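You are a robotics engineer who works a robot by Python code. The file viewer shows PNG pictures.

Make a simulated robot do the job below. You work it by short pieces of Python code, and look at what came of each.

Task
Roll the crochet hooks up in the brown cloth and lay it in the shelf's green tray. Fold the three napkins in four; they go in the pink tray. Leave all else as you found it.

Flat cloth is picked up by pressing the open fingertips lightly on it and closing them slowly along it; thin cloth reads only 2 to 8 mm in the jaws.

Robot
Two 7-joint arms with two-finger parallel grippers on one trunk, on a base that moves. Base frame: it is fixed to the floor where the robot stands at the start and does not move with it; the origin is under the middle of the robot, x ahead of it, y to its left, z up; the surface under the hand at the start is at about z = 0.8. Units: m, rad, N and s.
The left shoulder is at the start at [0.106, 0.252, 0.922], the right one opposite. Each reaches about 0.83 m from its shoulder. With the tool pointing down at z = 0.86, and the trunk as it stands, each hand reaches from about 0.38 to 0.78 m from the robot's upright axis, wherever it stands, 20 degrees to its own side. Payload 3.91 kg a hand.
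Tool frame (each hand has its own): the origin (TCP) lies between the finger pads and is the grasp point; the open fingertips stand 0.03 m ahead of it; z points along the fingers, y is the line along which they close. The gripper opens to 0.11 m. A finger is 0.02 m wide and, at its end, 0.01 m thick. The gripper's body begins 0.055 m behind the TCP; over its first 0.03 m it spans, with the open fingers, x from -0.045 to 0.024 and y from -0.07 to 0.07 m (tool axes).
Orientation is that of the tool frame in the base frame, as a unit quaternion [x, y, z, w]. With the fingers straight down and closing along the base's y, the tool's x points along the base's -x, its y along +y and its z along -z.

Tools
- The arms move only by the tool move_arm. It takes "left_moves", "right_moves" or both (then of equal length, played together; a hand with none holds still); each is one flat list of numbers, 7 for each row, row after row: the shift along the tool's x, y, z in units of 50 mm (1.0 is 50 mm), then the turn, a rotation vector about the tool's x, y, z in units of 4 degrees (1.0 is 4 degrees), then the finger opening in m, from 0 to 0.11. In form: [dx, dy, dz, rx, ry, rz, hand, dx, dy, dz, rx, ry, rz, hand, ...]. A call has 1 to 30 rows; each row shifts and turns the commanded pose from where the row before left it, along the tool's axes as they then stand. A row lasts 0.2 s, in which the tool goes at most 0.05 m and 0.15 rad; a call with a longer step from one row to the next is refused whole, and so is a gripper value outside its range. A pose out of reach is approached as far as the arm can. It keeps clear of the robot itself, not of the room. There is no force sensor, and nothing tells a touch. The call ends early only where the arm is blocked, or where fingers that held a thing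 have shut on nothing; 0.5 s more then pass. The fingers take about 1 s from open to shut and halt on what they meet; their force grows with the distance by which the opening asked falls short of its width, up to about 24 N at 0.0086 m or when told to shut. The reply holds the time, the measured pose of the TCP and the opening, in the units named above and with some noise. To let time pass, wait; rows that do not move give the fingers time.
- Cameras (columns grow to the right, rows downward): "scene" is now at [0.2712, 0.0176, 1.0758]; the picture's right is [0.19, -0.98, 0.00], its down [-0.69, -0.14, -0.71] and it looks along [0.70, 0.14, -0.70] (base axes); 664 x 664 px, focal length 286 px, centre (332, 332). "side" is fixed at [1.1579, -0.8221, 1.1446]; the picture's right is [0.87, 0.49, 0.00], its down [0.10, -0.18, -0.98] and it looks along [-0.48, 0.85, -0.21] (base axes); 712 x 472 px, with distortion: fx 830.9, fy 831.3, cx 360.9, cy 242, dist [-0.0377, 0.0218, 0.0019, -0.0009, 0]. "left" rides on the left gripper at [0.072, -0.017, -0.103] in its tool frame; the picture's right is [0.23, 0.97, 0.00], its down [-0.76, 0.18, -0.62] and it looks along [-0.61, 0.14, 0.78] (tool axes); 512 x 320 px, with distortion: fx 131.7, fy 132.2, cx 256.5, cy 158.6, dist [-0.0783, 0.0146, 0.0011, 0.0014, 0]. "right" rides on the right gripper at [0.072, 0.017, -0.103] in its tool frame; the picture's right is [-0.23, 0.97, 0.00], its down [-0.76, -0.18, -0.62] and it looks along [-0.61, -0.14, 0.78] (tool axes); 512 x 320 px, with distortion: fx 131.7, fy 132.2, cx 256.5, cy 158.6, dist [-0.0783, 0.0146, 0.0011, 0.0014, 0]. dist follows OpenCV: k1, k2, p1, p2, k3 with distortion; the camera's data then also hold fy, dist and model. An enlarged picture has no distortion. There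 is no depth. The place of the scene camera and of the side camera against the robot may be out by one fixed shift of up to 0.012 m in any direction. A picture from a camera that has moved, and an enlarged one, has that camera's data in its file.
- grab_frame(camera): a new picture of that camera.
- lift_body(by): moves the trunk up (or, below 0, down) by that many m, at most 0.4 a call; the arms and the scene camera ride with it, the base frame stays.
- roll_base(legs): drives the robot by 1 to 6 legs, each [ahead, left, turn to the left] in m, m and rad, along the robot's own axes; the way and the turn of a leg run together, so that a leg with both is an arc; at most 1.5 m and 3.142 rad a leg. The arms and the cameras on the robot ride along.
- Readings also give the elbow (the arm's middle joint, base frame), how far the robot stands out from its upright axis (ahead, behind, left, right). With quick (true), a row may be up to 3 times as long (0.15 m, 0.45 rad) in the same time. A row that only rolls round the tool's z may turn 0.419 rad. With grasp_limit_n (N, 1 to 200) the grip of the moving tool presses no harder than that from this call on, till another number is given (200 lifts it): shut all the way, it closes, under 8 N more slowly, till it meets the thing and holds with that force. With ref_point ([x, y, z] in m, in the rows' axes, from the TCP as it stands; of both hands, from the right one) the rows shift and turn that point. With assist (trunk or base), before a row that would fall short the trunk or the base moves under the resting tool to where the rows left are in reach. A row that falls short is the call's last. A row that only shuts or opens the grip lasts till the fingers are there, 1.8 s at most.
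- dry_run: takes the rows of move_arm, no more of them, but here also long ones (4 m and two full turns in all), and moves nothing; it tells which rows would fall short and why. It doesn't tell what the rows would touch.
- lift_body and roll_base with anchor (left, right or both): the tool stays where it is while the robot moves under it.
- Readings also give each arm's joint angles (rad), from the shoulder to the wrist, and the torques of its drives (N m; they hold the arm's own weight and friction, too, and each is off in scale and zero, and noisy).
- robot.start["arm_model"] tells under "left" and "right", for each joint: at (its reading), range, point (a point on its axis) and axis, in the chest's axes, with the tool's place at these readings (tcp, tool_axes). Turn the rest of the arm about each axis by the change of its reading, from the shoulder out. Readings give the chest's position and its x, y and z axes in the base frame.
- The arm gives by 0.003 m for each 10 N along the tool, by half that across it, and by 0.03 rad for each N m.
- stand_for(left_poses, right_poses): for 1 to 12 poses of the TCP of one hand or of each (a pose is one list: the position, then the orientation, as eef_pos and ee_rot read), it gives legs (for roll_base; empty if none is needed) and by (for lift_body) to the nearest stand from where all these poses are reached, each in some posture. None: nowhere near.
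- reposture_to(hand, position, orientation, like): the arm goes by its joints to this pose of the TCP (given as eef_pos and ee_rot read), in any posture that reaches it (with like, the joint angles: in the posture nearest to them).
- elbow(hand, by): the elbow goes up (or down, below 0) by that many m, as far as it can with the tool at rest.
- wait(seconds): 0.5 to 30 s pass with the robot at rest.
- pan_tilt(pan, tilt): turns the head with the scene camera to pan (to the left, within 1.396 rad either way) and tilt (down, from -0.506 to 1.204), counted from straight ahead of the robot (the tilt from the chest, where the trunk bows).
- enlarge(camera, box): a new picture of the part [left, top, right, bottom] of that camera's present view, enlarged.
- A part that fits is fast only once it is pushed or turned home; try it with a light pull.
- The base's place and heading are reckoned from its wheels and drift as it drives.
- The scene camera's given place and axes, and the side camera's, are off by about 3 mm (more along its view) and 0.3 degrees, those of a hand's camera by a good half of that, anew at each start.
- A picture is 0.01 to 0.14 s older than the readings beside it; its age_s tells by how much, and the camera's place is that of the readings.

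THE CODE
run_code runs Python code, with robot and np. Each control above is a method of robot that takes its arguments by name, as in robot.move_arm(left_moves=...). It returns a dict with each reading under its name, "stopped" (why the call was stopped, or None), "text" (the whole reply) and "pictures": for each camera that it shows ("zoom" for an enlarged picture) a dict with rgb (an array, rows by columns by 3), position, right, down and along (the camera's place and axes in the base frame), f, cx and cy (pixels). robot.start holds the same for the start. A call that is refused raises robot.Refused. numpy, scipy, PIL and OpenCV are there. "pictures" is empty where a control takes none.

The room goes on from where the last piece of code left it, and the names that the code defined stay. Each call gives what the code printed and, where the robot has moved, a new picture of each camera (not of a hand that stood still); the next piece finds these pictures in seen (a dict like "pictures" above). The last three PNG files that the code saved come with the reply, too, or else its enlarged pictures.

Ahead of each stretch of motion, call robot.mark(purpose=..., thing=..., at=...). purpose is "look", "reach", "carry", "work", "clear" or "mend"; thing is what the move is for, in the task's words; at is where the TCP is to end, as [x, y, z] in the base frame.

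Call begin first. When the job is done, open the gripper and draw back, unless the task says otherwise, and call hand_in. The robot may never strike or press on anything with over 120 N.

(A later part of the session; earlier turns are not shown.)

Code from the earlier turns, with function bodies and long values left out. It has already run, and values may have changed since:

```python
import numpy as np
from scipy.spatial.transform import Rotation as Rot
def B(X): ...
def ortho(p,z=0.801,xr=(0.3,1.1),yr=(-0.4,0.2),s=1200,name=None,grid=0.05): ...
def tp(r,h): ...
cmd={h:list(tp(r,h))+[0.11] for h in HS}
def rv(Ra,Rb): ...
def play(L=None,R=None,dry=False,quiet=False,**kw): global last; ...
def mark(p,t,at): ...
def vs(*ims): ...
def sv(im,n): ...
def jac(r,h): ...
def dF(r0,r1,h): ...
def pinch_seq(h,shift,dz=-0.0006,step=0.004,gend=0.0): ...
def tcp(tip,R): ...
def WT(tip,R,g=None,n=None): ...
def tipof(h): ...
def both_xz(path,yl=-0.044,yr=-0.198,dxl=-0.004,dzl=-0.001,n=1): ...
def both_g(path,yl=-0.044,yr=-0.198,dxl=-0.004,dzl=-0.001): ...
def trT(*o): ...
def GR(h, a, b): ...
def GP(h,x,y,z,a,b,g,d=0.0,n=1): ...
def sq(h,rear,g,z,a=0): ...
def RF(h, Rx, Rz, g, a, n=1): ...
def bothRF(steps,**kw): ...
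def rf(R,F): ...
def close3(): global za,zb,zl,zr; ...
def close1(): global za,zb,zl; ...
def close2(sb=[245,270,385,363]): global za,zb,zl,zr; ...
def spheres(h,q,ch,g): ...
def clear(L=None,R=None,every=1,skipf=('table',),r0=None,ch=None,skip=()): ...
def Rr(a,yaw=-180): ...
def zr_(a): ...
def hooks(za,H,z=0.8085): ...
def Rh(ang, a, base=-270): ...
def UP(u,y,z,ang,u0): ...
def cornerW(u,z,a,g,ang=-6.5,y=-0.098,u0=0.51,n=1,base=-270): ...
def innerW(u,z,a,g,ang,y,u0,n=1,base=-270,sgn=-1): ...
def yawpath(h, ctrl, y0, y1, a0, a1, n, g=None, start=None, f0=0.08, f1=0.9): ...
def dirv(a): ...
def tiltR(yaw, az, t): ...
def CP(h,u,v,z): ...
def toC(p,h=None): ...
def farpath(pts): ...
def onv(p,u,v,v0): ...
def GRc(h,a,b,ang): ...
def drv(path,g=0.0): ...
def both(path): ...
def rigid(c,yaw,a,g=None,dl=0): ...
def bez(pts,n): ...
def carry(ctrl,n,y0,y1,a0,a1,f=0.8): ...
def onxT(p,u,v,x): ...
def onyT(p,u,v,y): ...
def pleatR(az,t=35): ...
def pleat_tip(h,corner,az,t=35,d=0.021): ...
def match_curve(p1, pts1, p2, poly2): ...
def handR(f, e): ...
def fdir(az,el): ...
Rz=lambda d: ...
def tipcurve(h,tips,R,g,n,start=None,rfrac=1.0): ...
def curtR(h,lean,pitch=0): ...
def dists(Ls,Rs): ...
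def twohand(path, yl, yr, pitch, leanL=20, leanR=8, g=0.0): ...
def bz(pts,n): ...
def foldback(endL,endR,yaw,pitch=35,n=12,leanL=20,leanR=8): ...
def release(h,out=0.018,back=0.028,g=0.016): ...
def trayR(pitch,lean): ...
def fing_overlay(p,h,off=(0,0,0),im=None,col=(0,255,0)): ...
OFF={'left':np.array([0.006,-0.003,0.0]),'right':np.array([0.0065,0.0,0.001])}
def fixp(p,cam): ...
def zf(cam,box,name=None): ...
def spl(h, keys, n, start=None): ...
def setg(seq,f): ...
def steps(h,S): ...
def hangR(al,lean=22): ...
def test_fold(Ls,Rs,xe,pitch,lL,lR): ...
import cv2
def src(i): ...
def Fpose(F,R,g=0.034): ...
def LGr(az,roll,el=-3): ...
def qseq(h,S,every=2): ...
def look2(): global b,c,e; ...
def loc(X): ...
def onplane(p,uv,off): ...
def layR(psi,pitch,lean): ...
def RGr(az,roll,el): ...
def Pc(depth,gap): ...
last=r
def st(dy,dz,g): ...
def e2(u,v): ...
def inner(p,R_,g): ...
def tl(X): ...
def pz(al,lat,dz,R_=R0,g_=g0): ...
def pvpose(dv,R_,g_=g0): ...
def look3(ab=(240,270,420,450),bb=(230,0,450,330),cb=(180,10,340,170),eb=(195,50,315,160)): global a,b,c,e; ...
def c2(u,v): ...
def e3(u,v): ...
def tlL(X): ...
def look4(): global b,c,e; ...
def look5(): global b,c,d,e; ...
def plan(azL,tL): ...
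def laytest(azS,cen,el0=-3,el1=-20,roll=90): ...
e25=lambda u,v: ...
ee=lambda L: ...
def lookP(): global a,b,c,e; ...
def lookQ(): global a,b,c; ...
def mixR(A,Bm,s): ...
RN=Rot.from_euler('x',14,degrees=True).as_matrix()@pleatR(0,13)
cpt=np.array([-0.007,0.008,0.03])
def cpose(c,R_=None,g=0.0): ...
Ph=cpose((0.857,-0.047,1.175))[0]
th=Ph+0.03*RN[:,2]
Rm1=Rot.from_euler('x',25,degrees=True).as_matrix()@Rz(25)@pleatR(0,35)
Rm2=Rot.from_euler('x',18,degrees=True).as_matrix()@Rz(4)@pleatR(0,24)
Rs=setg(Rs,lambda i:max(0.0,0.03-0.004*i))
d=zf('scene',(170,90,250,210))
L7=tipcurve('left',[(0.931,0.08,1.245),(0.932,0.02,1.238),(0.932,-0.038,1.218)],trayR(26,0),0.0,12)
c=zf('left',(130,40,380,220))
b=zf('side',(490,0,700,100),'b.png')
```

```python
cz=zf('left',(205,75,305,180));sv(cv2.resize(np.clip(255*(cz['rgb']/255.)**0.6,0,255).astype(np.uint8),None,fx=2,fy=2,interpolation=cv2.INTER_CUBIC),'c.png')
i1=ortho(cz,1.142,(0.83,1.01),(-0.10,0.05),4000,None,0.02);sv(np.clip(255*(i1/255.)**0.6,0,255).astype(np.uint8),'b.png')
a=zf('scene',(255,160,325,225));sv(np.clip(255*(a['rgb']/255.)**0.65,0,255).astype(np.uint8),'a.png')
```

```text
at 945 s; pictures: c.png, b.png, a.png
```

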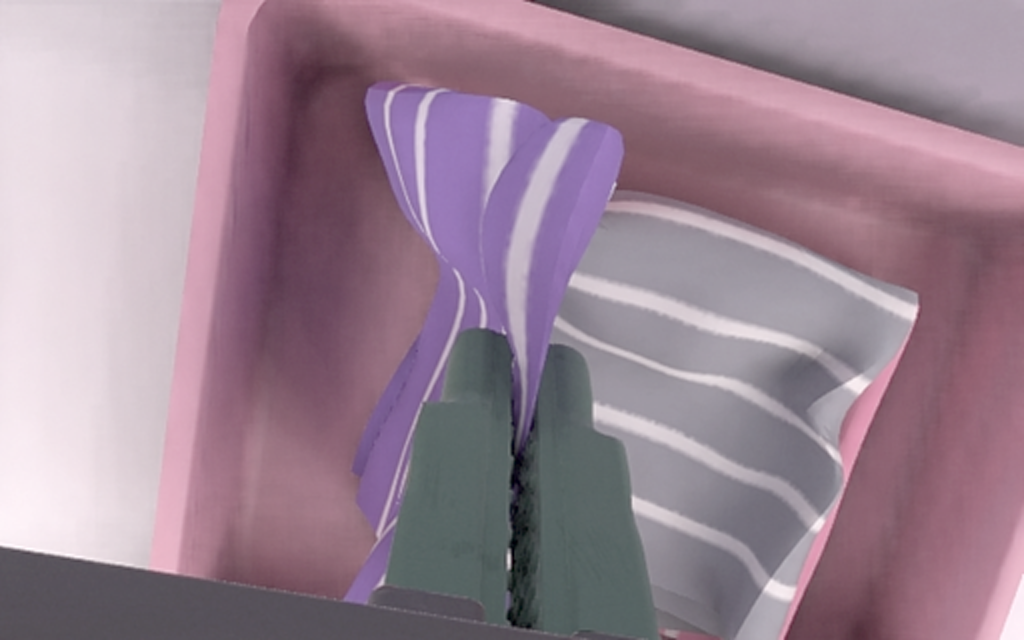

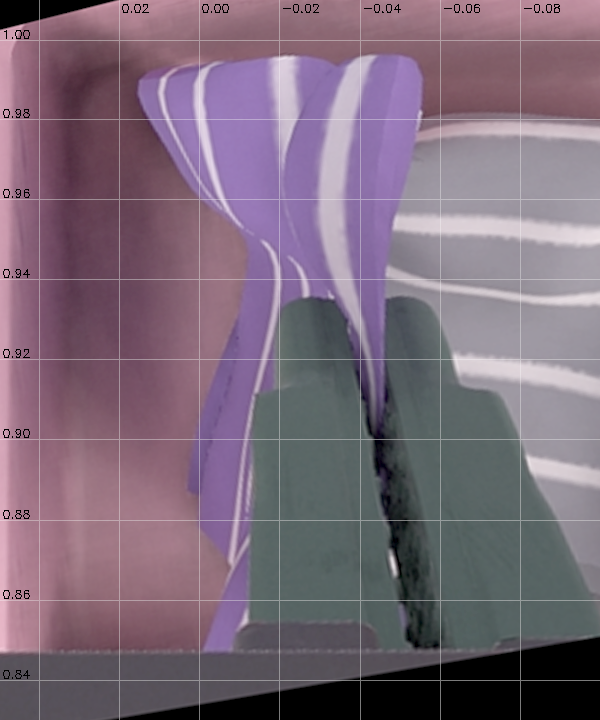

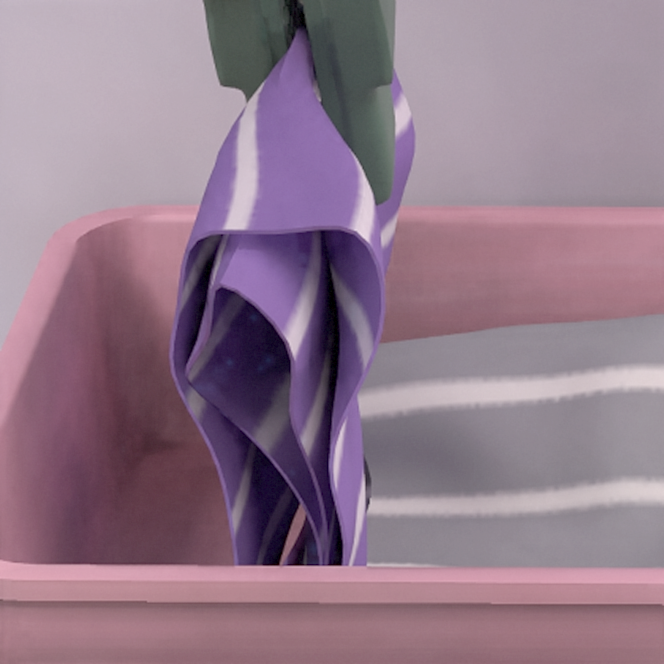

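```python
for ln,pt_ in ((-14,30),(-10,29),(-6,28)):
    Rf=trayR(pt_,ln)
    L8=tipcurve('left',[(0.932,-0.062,1.208),(0.932,-0.076,1.195),(0.932,-0.080,1.175)],Rf,0.0,8)
    Lx=[(tcp(np.array([0.932,-0.12,1.19]),Rf),Rf,0.02)]
    print(ln,np.round(Rf[:,2],2));clear(L8+Lx,None,skip=('pink',));play(L8+Lx,None,dry=True)
```

```text
-14 [ 0.5   0.21 -0.84]
left row 8 unreach 0.008
{('left', 'shelf'): (np.float64(0.038), 7, 'fing'), ('left', 'pn'): (np.float64(0.035), 7, 'box'), ('left', 'pr'): (np.float64(0.031), 8, 'fing')} jointmargin {'left': np.float64(0.03)}
9 rows: left hand would fall short: row 9 (row 9: the arm would meet the robot's body; short by 0.017 m and 0.0 rad; the last pose is in reach with the trunk moved by -0.05 m; with assist the robot looks for a place from which the rows are in reach)
-10 [ 0.48  0.15 -0.86]
left row 8 unreach 0.005
{('left', 'shelf'): (np.float64(0.039), 7, 'fing'), ('left', 'pn'): (np.float64(0.038), 7, 'box'), ('left', 'pr'): (np.float64(0.031), 8, 'fing')} jointmargin {'left': np.float64(0.05)}
9 rows: left hand would fall short: row 9 (row 9: the arm would meet the robot's body; short by 0.012 m and 0.0 rad; the last pose is in reach with the trunk moved by -0.05 m; with assist the robot looks for a place from which the rows are in reach)
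-6 [ 0.47  0.09 -0.88]
left row 8 unreach 0.003
{('left', 'pr'): (np.float64(0.03), 8, 'fing')} jointmargin {'left': np.float64(0.04)}
9 rows: left hand would fall short: row 9 (row 9: the arm is stretched; short by 0.007 m and 0.0 rad; the last pose is in reach with the trunk moved by -0.05 m; with assist the robot looks for a place from which the rows are in reach)
at 945 s; pictures: scene, side
```

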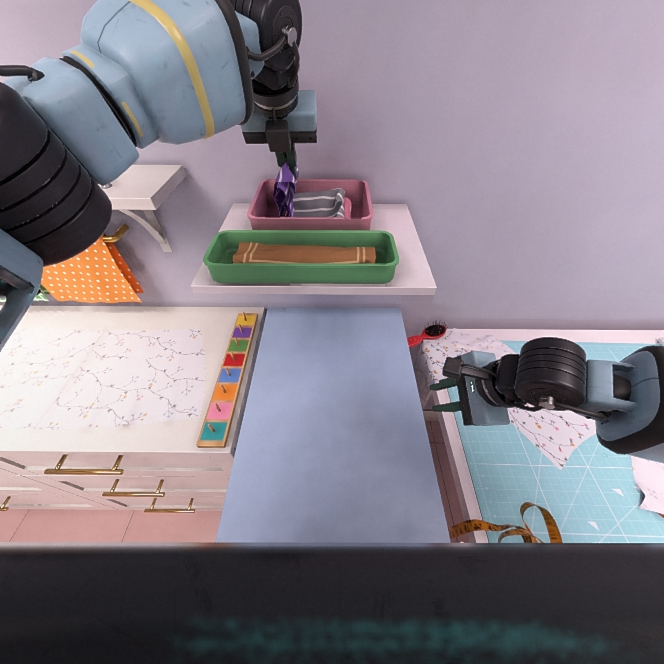

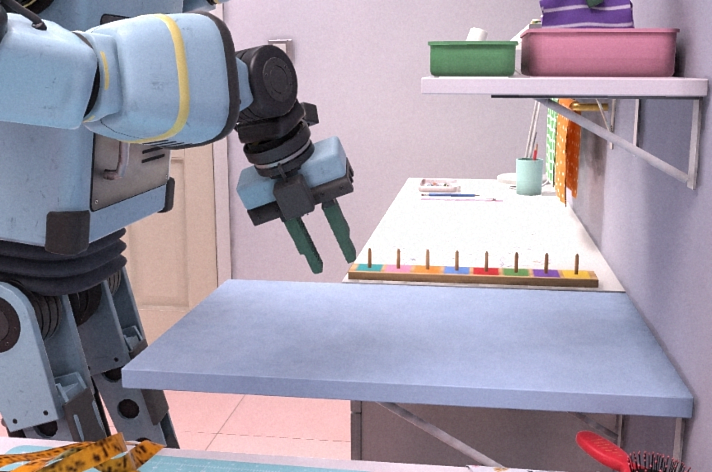

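```python
Rf=trayR(29,-10)
L8=tipcurve('left',[(0.932,-0.062,1.208),(0.932,-0.076,1.195),(0.932,-0.080,1.175)],Rf,0.0,8)
r=play(L8,None)
def lookT():
    global a,b,c
    c=zf('left',(170,55,360,190));sv(cv2.resize(np.clip(255*(c['rgb']/255.)**0.7,0,255).astype(np.uint8),None,fx=2,fy=2,interpolation=cv2.INTER_CUBIC),'c.png')
    a=zf('scene',(245,140,380,250));sv(np.clip(255*(a['rgb']/255.)**0.8,0,255).astype(np.uint8),'a.png');b=zf('side',(510,0,690,85),'b.png')
lookT()
```

```text
l P [ 0.9174 -0.0826  1.2013] err [-0.   1.9  0.5] rot0.5 g 0.0028 q [ 1.9  -0.12 -1.62  0.62 -1.86  1.43  0.7 ] elb [0.58 0.07 1.32]
r P [ 0.624  -0.322   0.9576] err [ 3.7 -1.8  1.1] rot0.7 g 0.0283 q [ 0.98  1.1  -1.23  2.26 -2.15  1.06 -0.5 ] elb [ 0.4  -0.65  1.15]
at 948 s; pictures: scene, left, side, c.png, a.png, b.png
```

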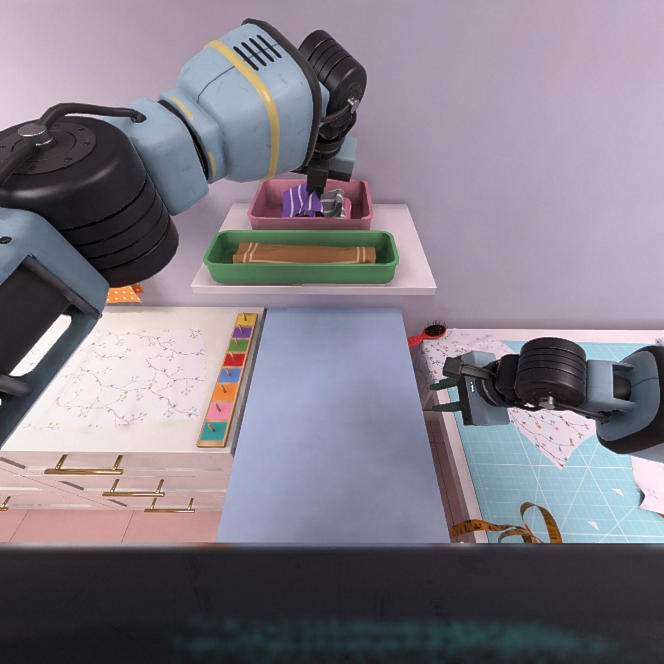

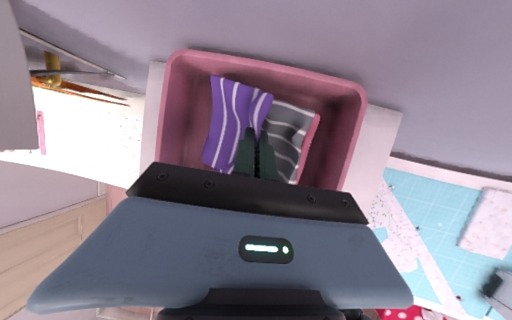

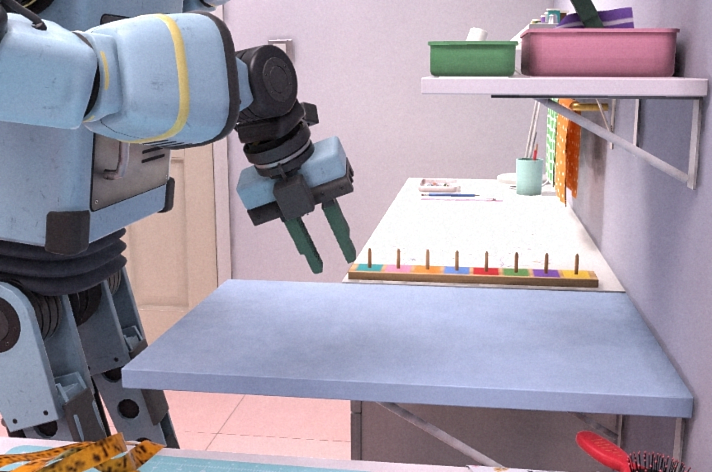

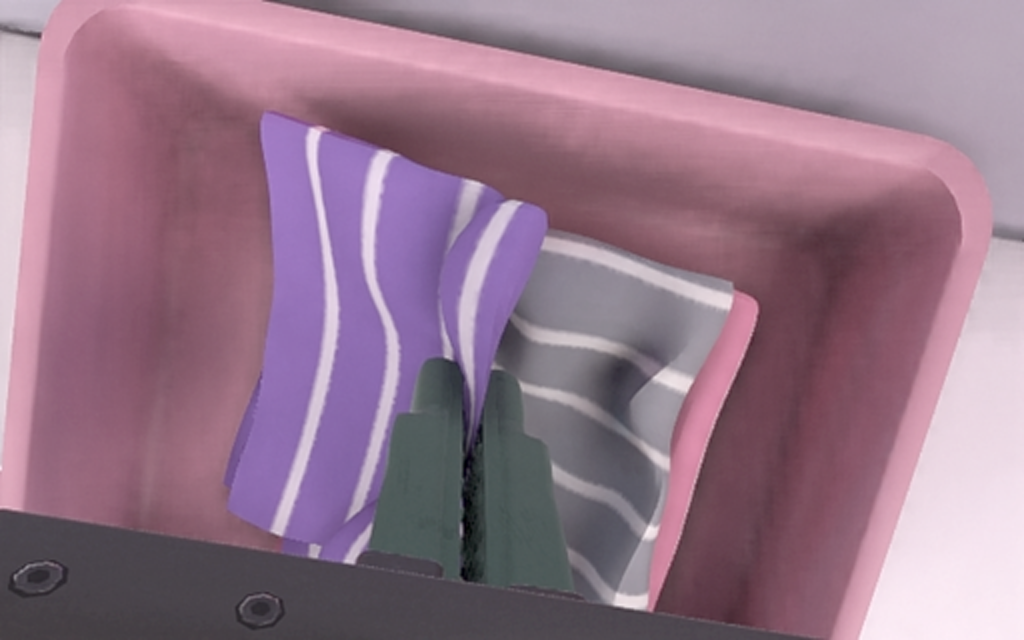

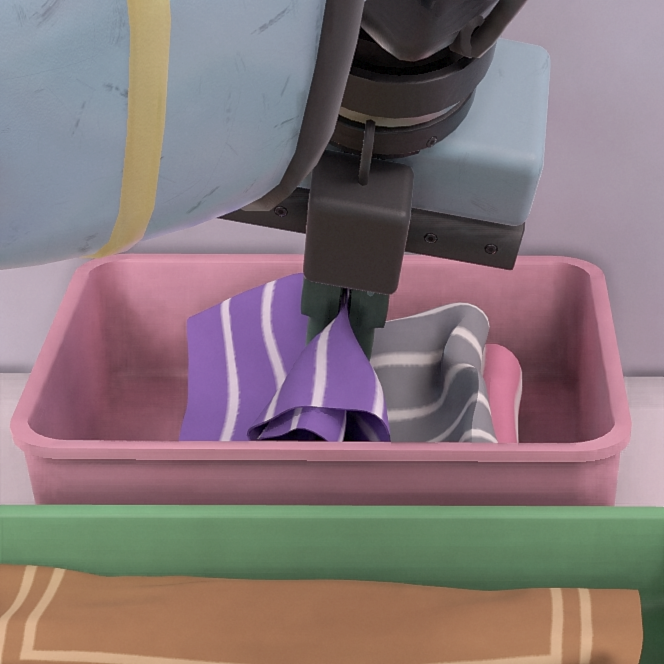

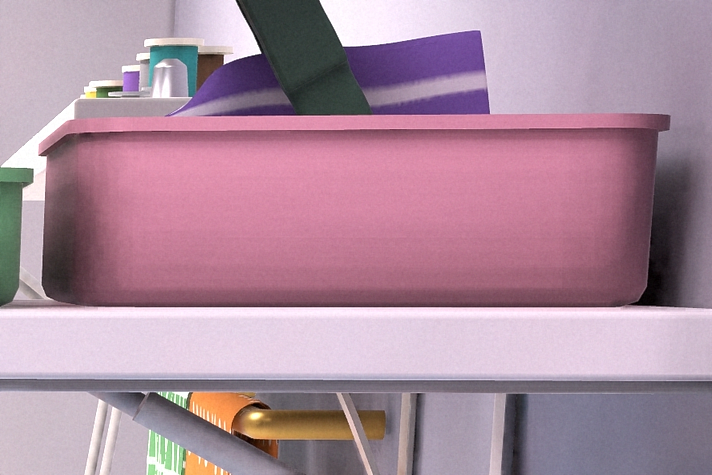

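```python
t=tipof('left');Rc=cmd['left'][1];Re=trayR(35,-2)
L9=[]
for s_,d_ in [(0.0,[0,-0.004,-0.001]),(0.15,[0,-0.009,-0.001]),(0.35,[0,-0.016,0.002]),(0.55,[0,-0.024,0.005]),(0.75,[0,-0.032,0.007]),(0.9,[0,-0.040,0.008]),(1.0,[-0.001,-0.045,0.010]),(1.0,[-0.003,-0.047,0.018]),(1.0,[-0.008,-0.046,0.032])]:
    R_=mixR(Rc,Re,s_);L9.append((tcp(t+d_,R_),R_,0.024))
L9+=tipcurve('left',[t+[-0.025,-0.035,0.065],(0.875,-0.075,1.255)],trayR(28,0),0.024,6,start=L9[-1])
clear(L9,None,skip=('pink',));play(L9,None,dry=True)
```

```text
{('left', 'shelf'): (np.float64(0.036), 0, 'fing'), ('left', 'pn'): (np.float64(0.037), 1, 'box'), ('left', 'pr'): (np.float64(0.021), 7, 'fing')} jointmargin {'left': np.float64(0.26)}
15 rows: every row is in reach
at 948 s; pictures: scene, side
```

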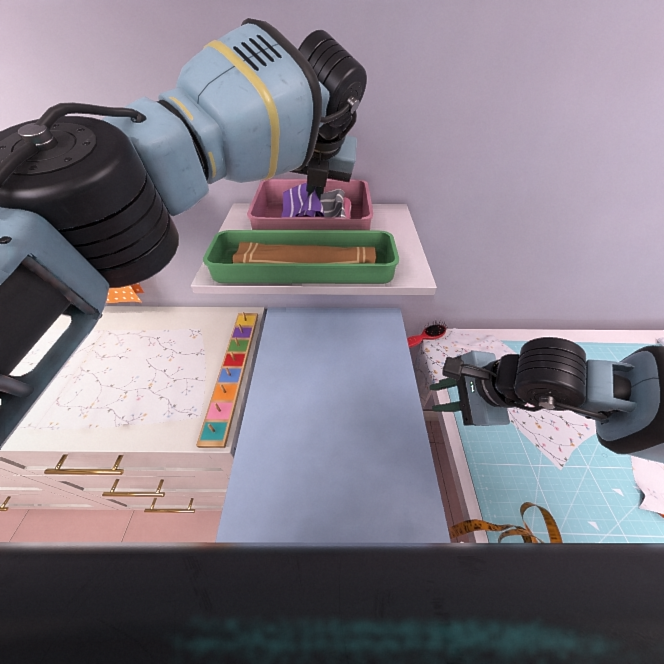

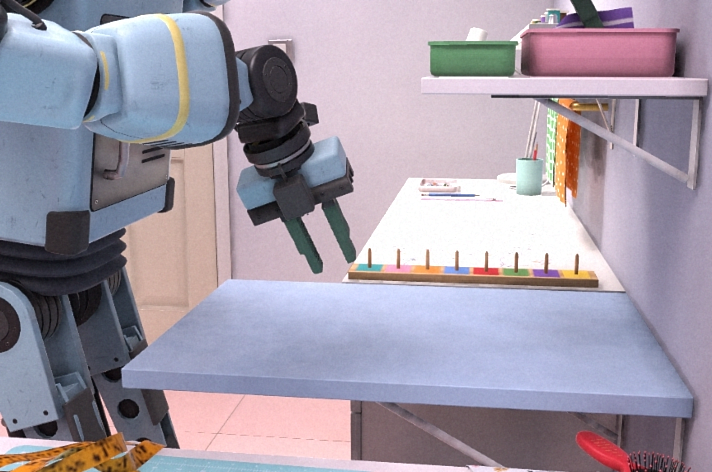

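```python
mark('clear','purple napkin',L9[-1][0])
r=play(L9[:6],None);lookT()
```

```text
l P [ 0.9145 -0.119   1.2089] err [-0.6  2.2  1.2] rot0.4 g 0.0238 q [ 1.9  -0.09 -1.59  0.75 -1.88  1.33  0.86] elb [0.58 0.08 1.32]
r P [ 0.624  -0.322   0.9576] err [ 3.7 -1.8  1.1] rot0.8 g 0.0283 q [ 0.98  1.1  -1.23  2.26 -2.15  1.06 -0.5 ] elb [ 0.4  -0.65  1.15]
at 949 s; pictures: scene, left, side, c.png, a.png, b.png
```

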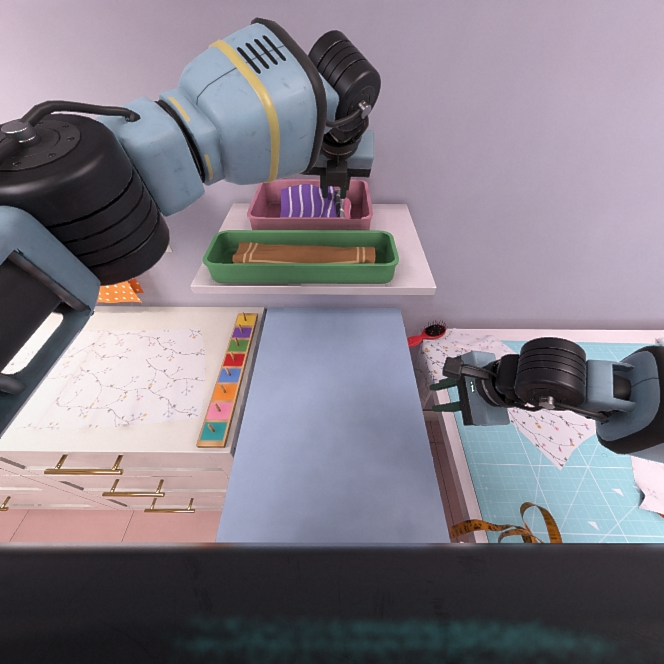

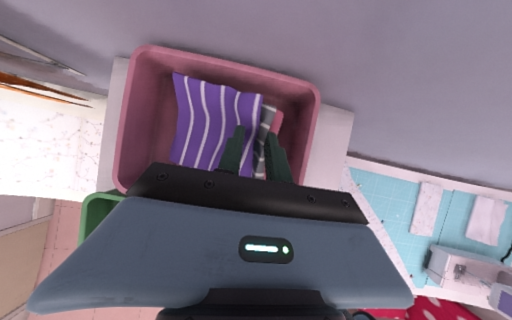

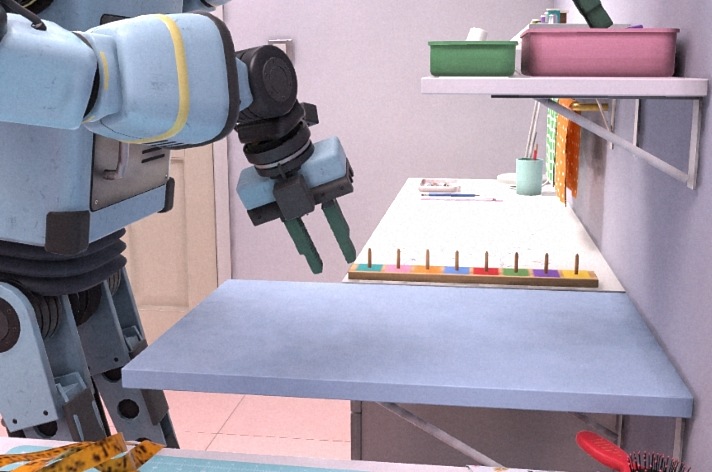

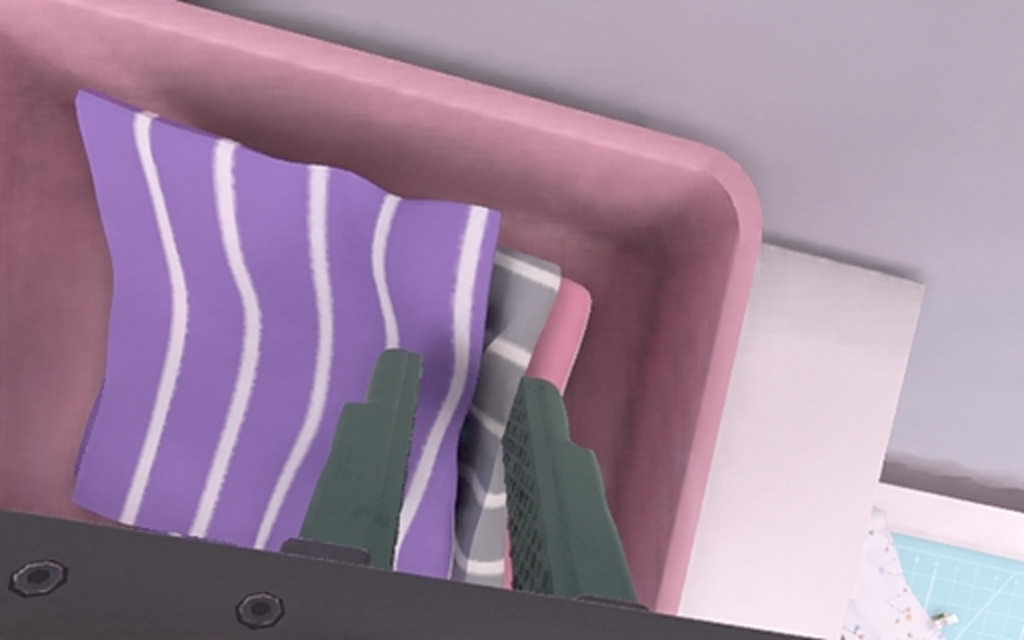

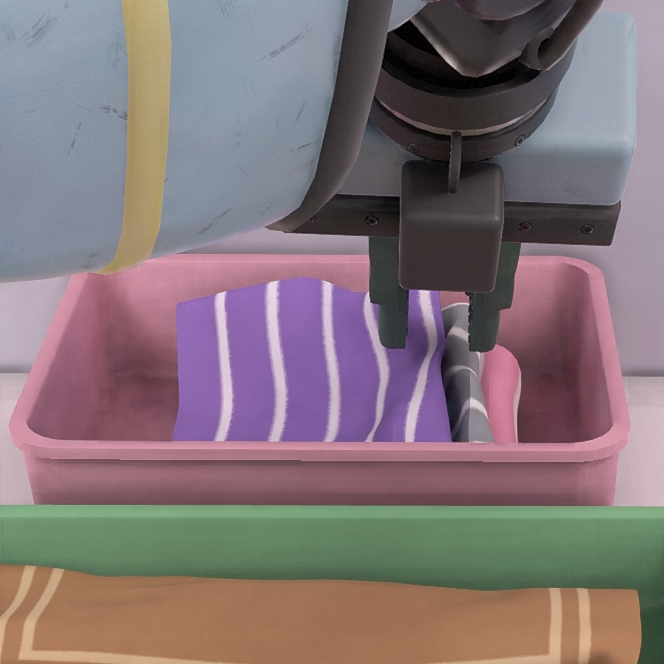

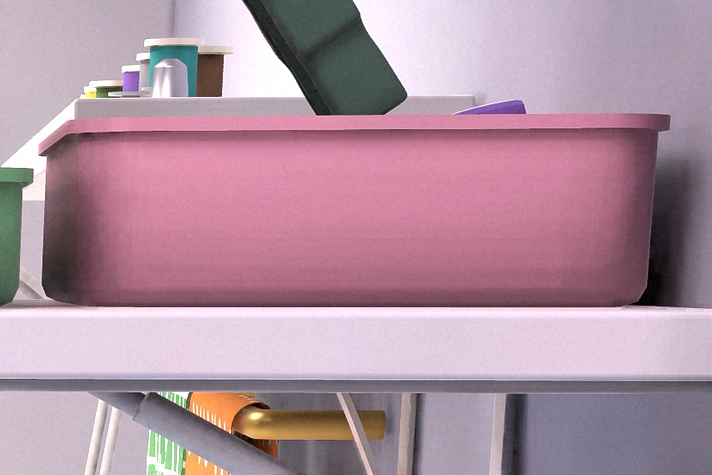

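```python
t=tipof('left')
L9=tipcurve('left',[t+[-0.004,-0.002,0.035],(0.89,-0.10,1.245),(0.845,-0.05,1.245)],trayR(20,0),0.024,10)
clear(L9,None,skip=('pink',))
mark('clear','purple napkin',L9[-1][0])
r=play(L9,None)
cz=zf('left',(185,10,345,170));sv(cv2.resize(np.clip(255*(cz['rgb']/255.)**0.7,0,255).astype(np.uint8),None,fx=2,fy=2,interpolation=cv2.INTER_CUBIC),'c.png')
i1=ortho(cz,1.155,(0.83,1.01),(-0.18,0.04),4000,None,0.02);sv(np.clip(255*(i1/255.)**0.7,0,255).astype(np.uint8),'b.png')
a=zf('scene',(245,140,380,250),'a.png')
```

```text
{('left', 'pr'): (np.float64(0.028), 0, 'fing')} jointmargin {'left': np.float64(0.29)}
l P [ 0.8351 -0.0473  1.2738] err [0.3 2.7 0.6] rot0.3 g 0.0238 q [ 2.    0.19 -1.48  1.1  -1.64  1.63  0.9 ] elb [0.57 0.17 1.36]
r P [ 0.6242 -0.3218  0.9571] err [ 3.9 -1.5  0.6] rot0.7 g 0.0283 q [ 0.98  1.1  -1.23  2.25 -2.15  1.06 -0.5 ] elb [ 0.4  -0.65  1.15]
at 952 s; pictures: scene, left, side, c.png, b.png, a.png
```

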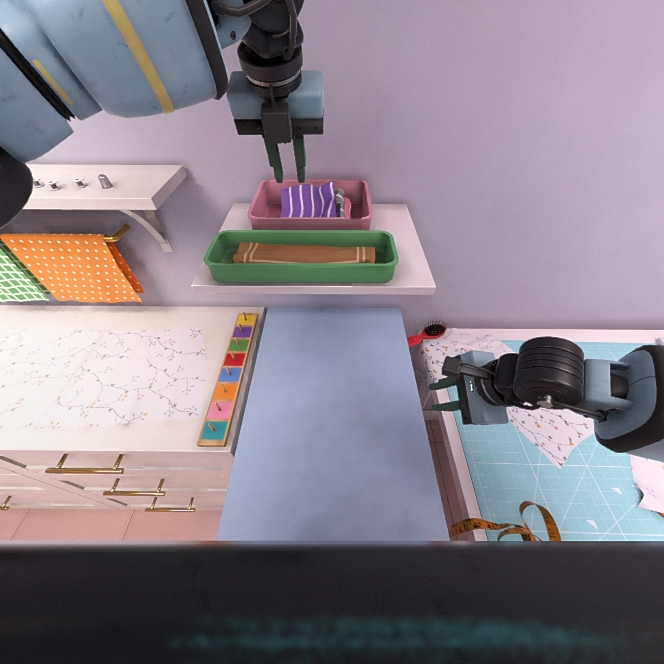

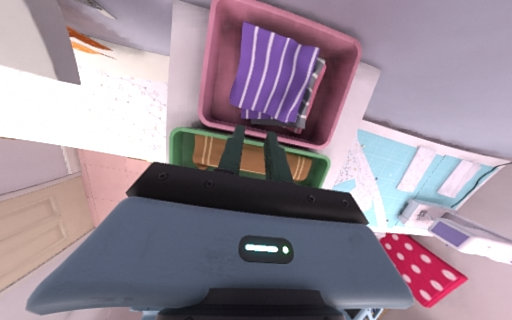

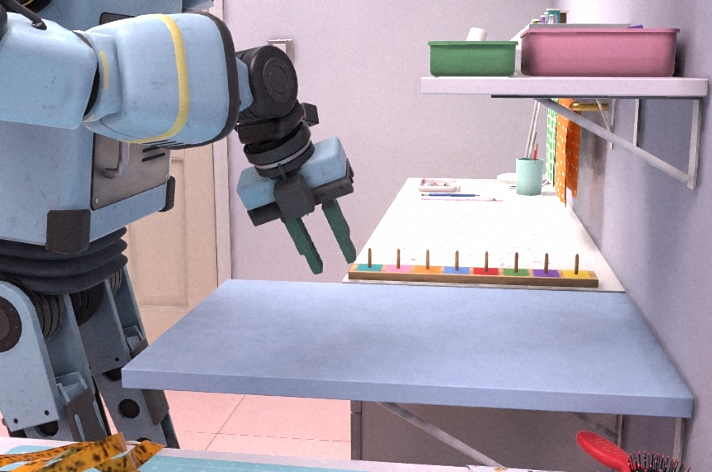

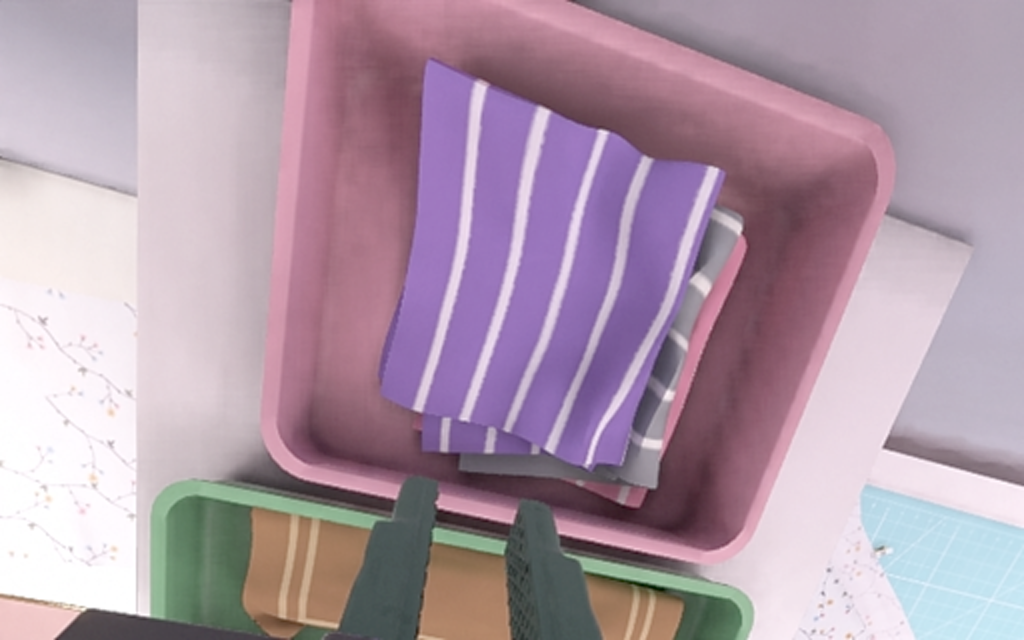

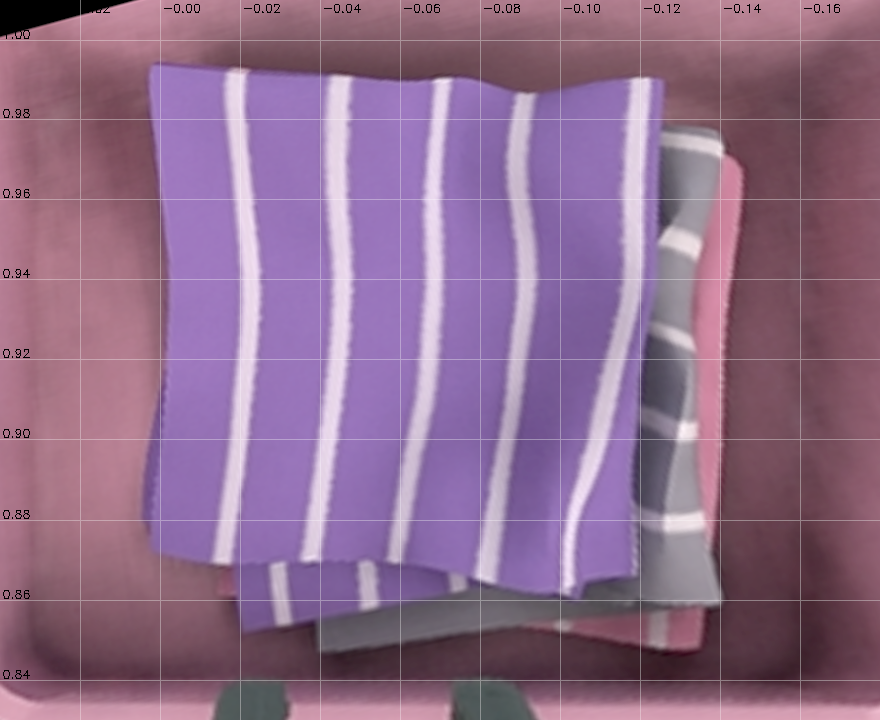

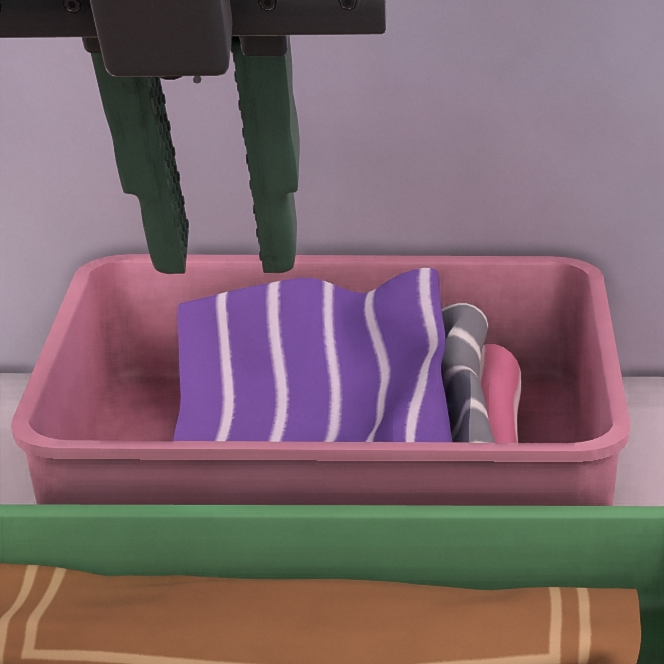

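```python
def cz2(u,v): return (cz,u/2,v/2)
for k,v in {'purple far right':[cz2(724,171),(a,438,271)],'s5 end':[cz2(713,168),(a,426,268)],'s4 end':[cz2(648,157),(a,371,290)],'s3 end':[cz2(603,130),(a,327,282)],'s2 end':[cz2(543,107),(a,273,282)],'s1 end':[cz2(481,82),(a,220,292)],'purple far left':[cz2(430,61),(a,178,304)],'grey far right':[cz2(742,219),(a,486,314)],'pink far right':[cz2(746,243),(a,512,353)]}.items():
    print(k,trT(*v))
c2_=zf('left',(222,88,322,140));sv(cv2.resize(np.clip(255*(c2_['rgb']/255.)**0.6,0,255).astype(np.uint8),None,fx=2,fy=2,interpolation=cv2.INTER_CUBIC),'c.png')
b=zf('side',(560,5,690,60),'b.png')
c3_=zf('left',(175,115,330,190));sv(cv2.resize(np.clip(255*(c3_['rgb']/255.)**0.7,0,255).astype(np.uint8),None,fx=2,fy=2,interpolation=cv2.INTER_CUBIC),'a.png')
```

```text
purple far right (array([ 0.9713, -0.1124,  1.192 ]), [0.0018, 0.0018])
s5 end (array([ 0.9702, -0.1074,  1.1937]), [0.0018, 0.0018])
s4 end (array([ 0.9714, -0.0849,  1.1849]), [0.0009, 0.0009])
s3 end (array([ 0.9734, -0.0662,  1.1873]), [0.0011, 0.0011])
s2 end (array([ 0.9741, -0.0435,  1.1872]), [0.0008, 0.0008])
s1 end (array([ 0.9779, -0.0206,  1.1817]), [0.0003, 0.0003])
purple far left (array([ 0.9824, -0.0015,  1.1749]), [0.0, 0.0])
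grey far right (array([ 0.9673, -0.1325,  1.176 ]), [0.0022, 0.0022])
pink far right (array([ 0.9671, -0.1447,  1.1599]), [0.0018, 0.0018])
at 952 s; pictures: c.png, b.png, a.png
```

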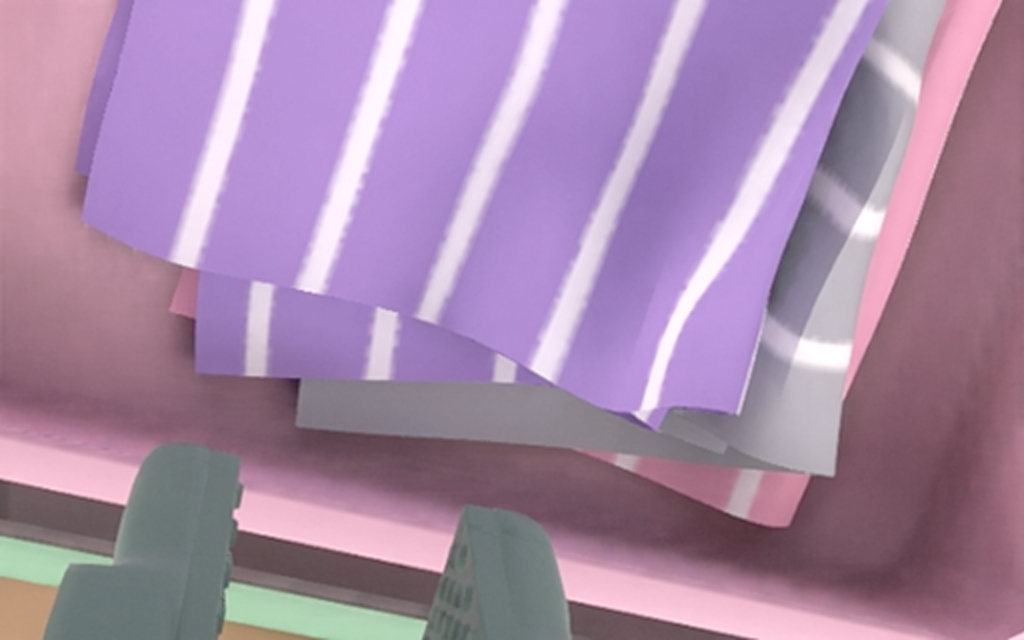

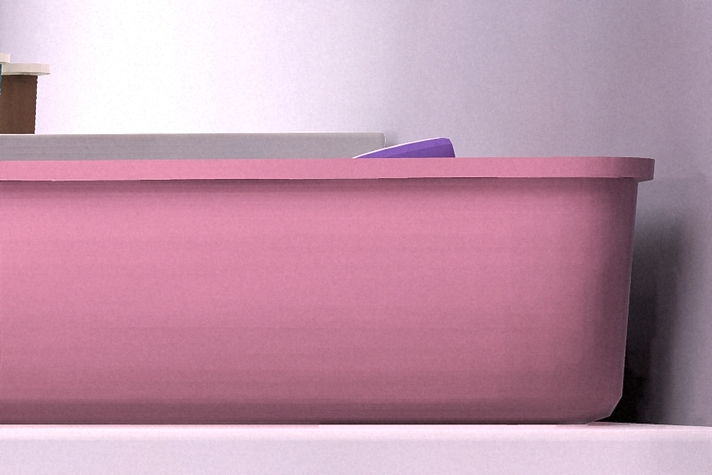

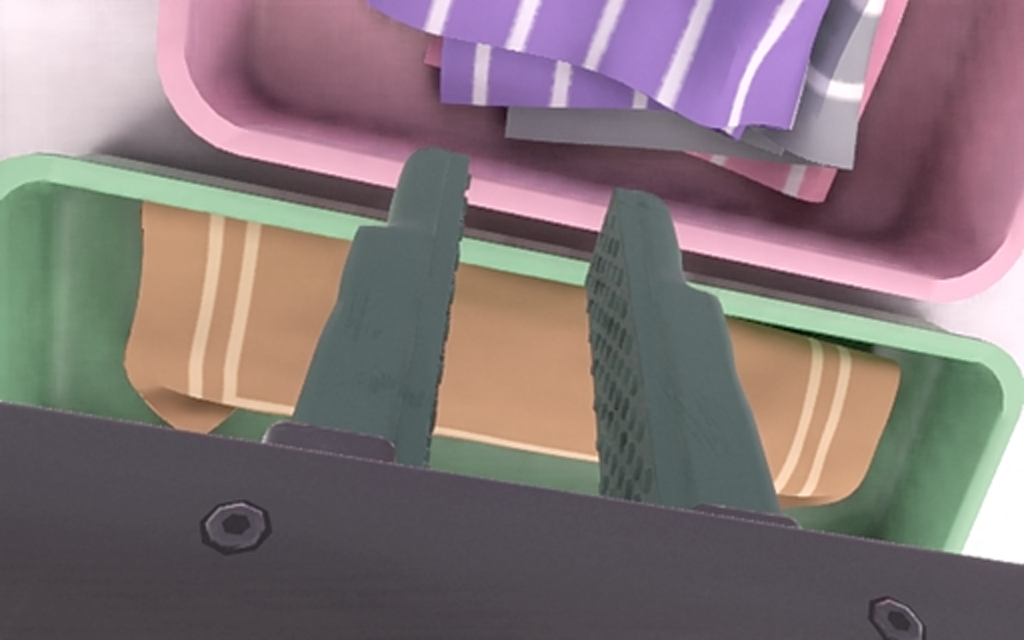

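```python
RS=trayR(13,-7);print(np.round(RS,2))
ts=np.array([0.897,0.019,1.176])+OFF['left']+[0,-0.002,0]
Ls=tipcurve('left',[(0.875,-0.005,1.245),ts+[-0.006,-0.003,0.04],ts],RS,0.0,10)
Ls=setg(Ls,lambda i:max(0.0,0.024-0.005*(i+1)))
steps('left',Ls);clear(Ls,None,skip=('pink',))
Ld=[(tcp(ts+[0,-0.003,-0.032],RS),RS,0.0),(tcp(ts+[0,-0.03,-0.032],RS),RS,0.0)]
clear(Ls+Ld,None,skip=('pink',));play(Ls+Ld,None,dry=True)
```

```text
[[ 0.97  0.    0.22]
 [-0.03 -0.99  0.12]
 [ 0.22 -0.12 -0.97]]
left max step 0.015 rot 0.021
{('left', 'pl'): (np.float64(0.005), 9, 'fing')} jointmargin {'left': np.float64(0.42)}
{('left', 'shelf'): (np.float64(0.01), 10, 'fing'), ('left', 'pn'): (np.float64(0.025), 10, 'box'), ('left', 'pl'): (np.float64(0.005), 9, 'fing')} jointmargin {'left': np.float64(0.39)}
12 rows: every row is in reach
at 952 s; pictures: scene, side
```

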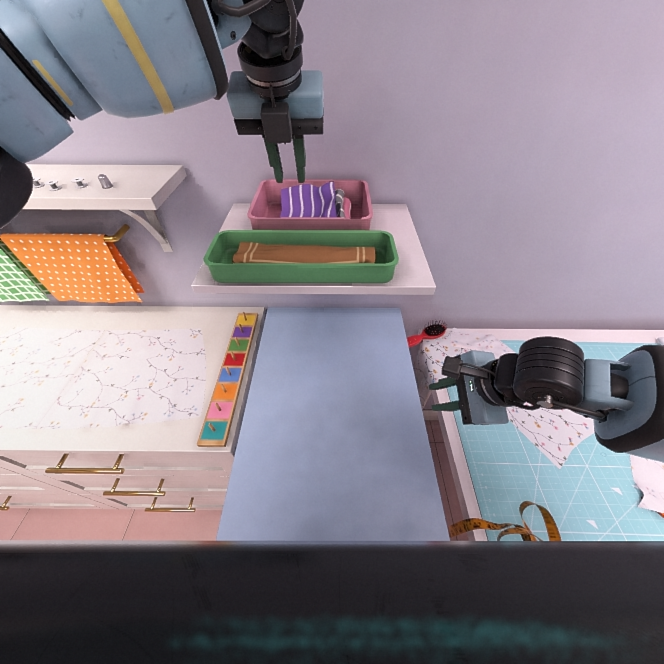

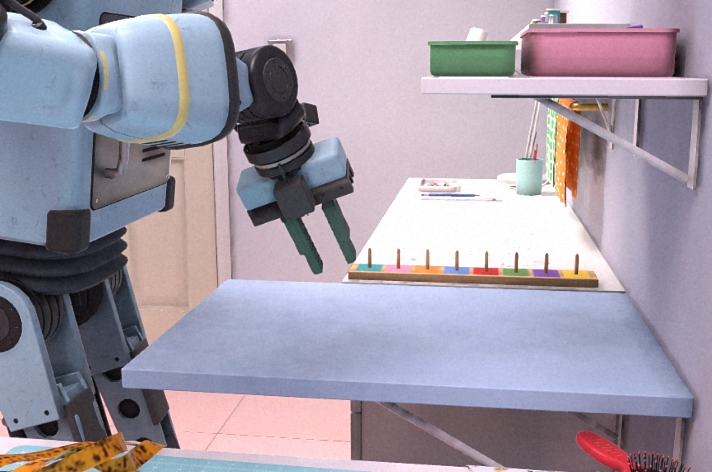

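```python
mark('reach','napkins',tcp(ts+[0,-0.001,-0.032],RS))
r=play(Ls,None)
def lookS():
    global a,b,c,cz
    cz=zf('left',(205,85,345,180));sv(cv2.resize(np.clip(255*(cz['rgb']/255.)**0.6,0,255).astype(np.uint8),None,fx=2,fy=2,interpolation=cv2.INTER_CUBIC),'c.png')
    c=zf('left',(190,30,400,200));i1=ortho(c,1.152,(0.83,1.01),(-0.18,0.05),4000,None,0.02);sv(np.clip(255*(i1/255.)**0.65,0,255).astype(np.uint8),'b.png')
    a=zf('scene',(240,150,370,250),'a.png')
lookS()
```

```text
l P [0.8953 0.0132 1.2061] err [-0.9  2.7  1.1] rot0.5 g 0.0 q [ 1.9   0.07 -1.57  0.65 -1.68  1.62  0.55] elb [0.59 0.13 1.33]
r P [ 0.6241 -0.3218  0.9576] err [ 3.8 -1.5  1.1] rot0.8 g 0.0283 q [ 0.98  1.1  -1.23  2.25 -2.15  1.06 -0.5 ] elb [ 0.4  -0.65  1.15]
at 954 s; pictures: scene, left, side, c.png, b.png, a.png
```

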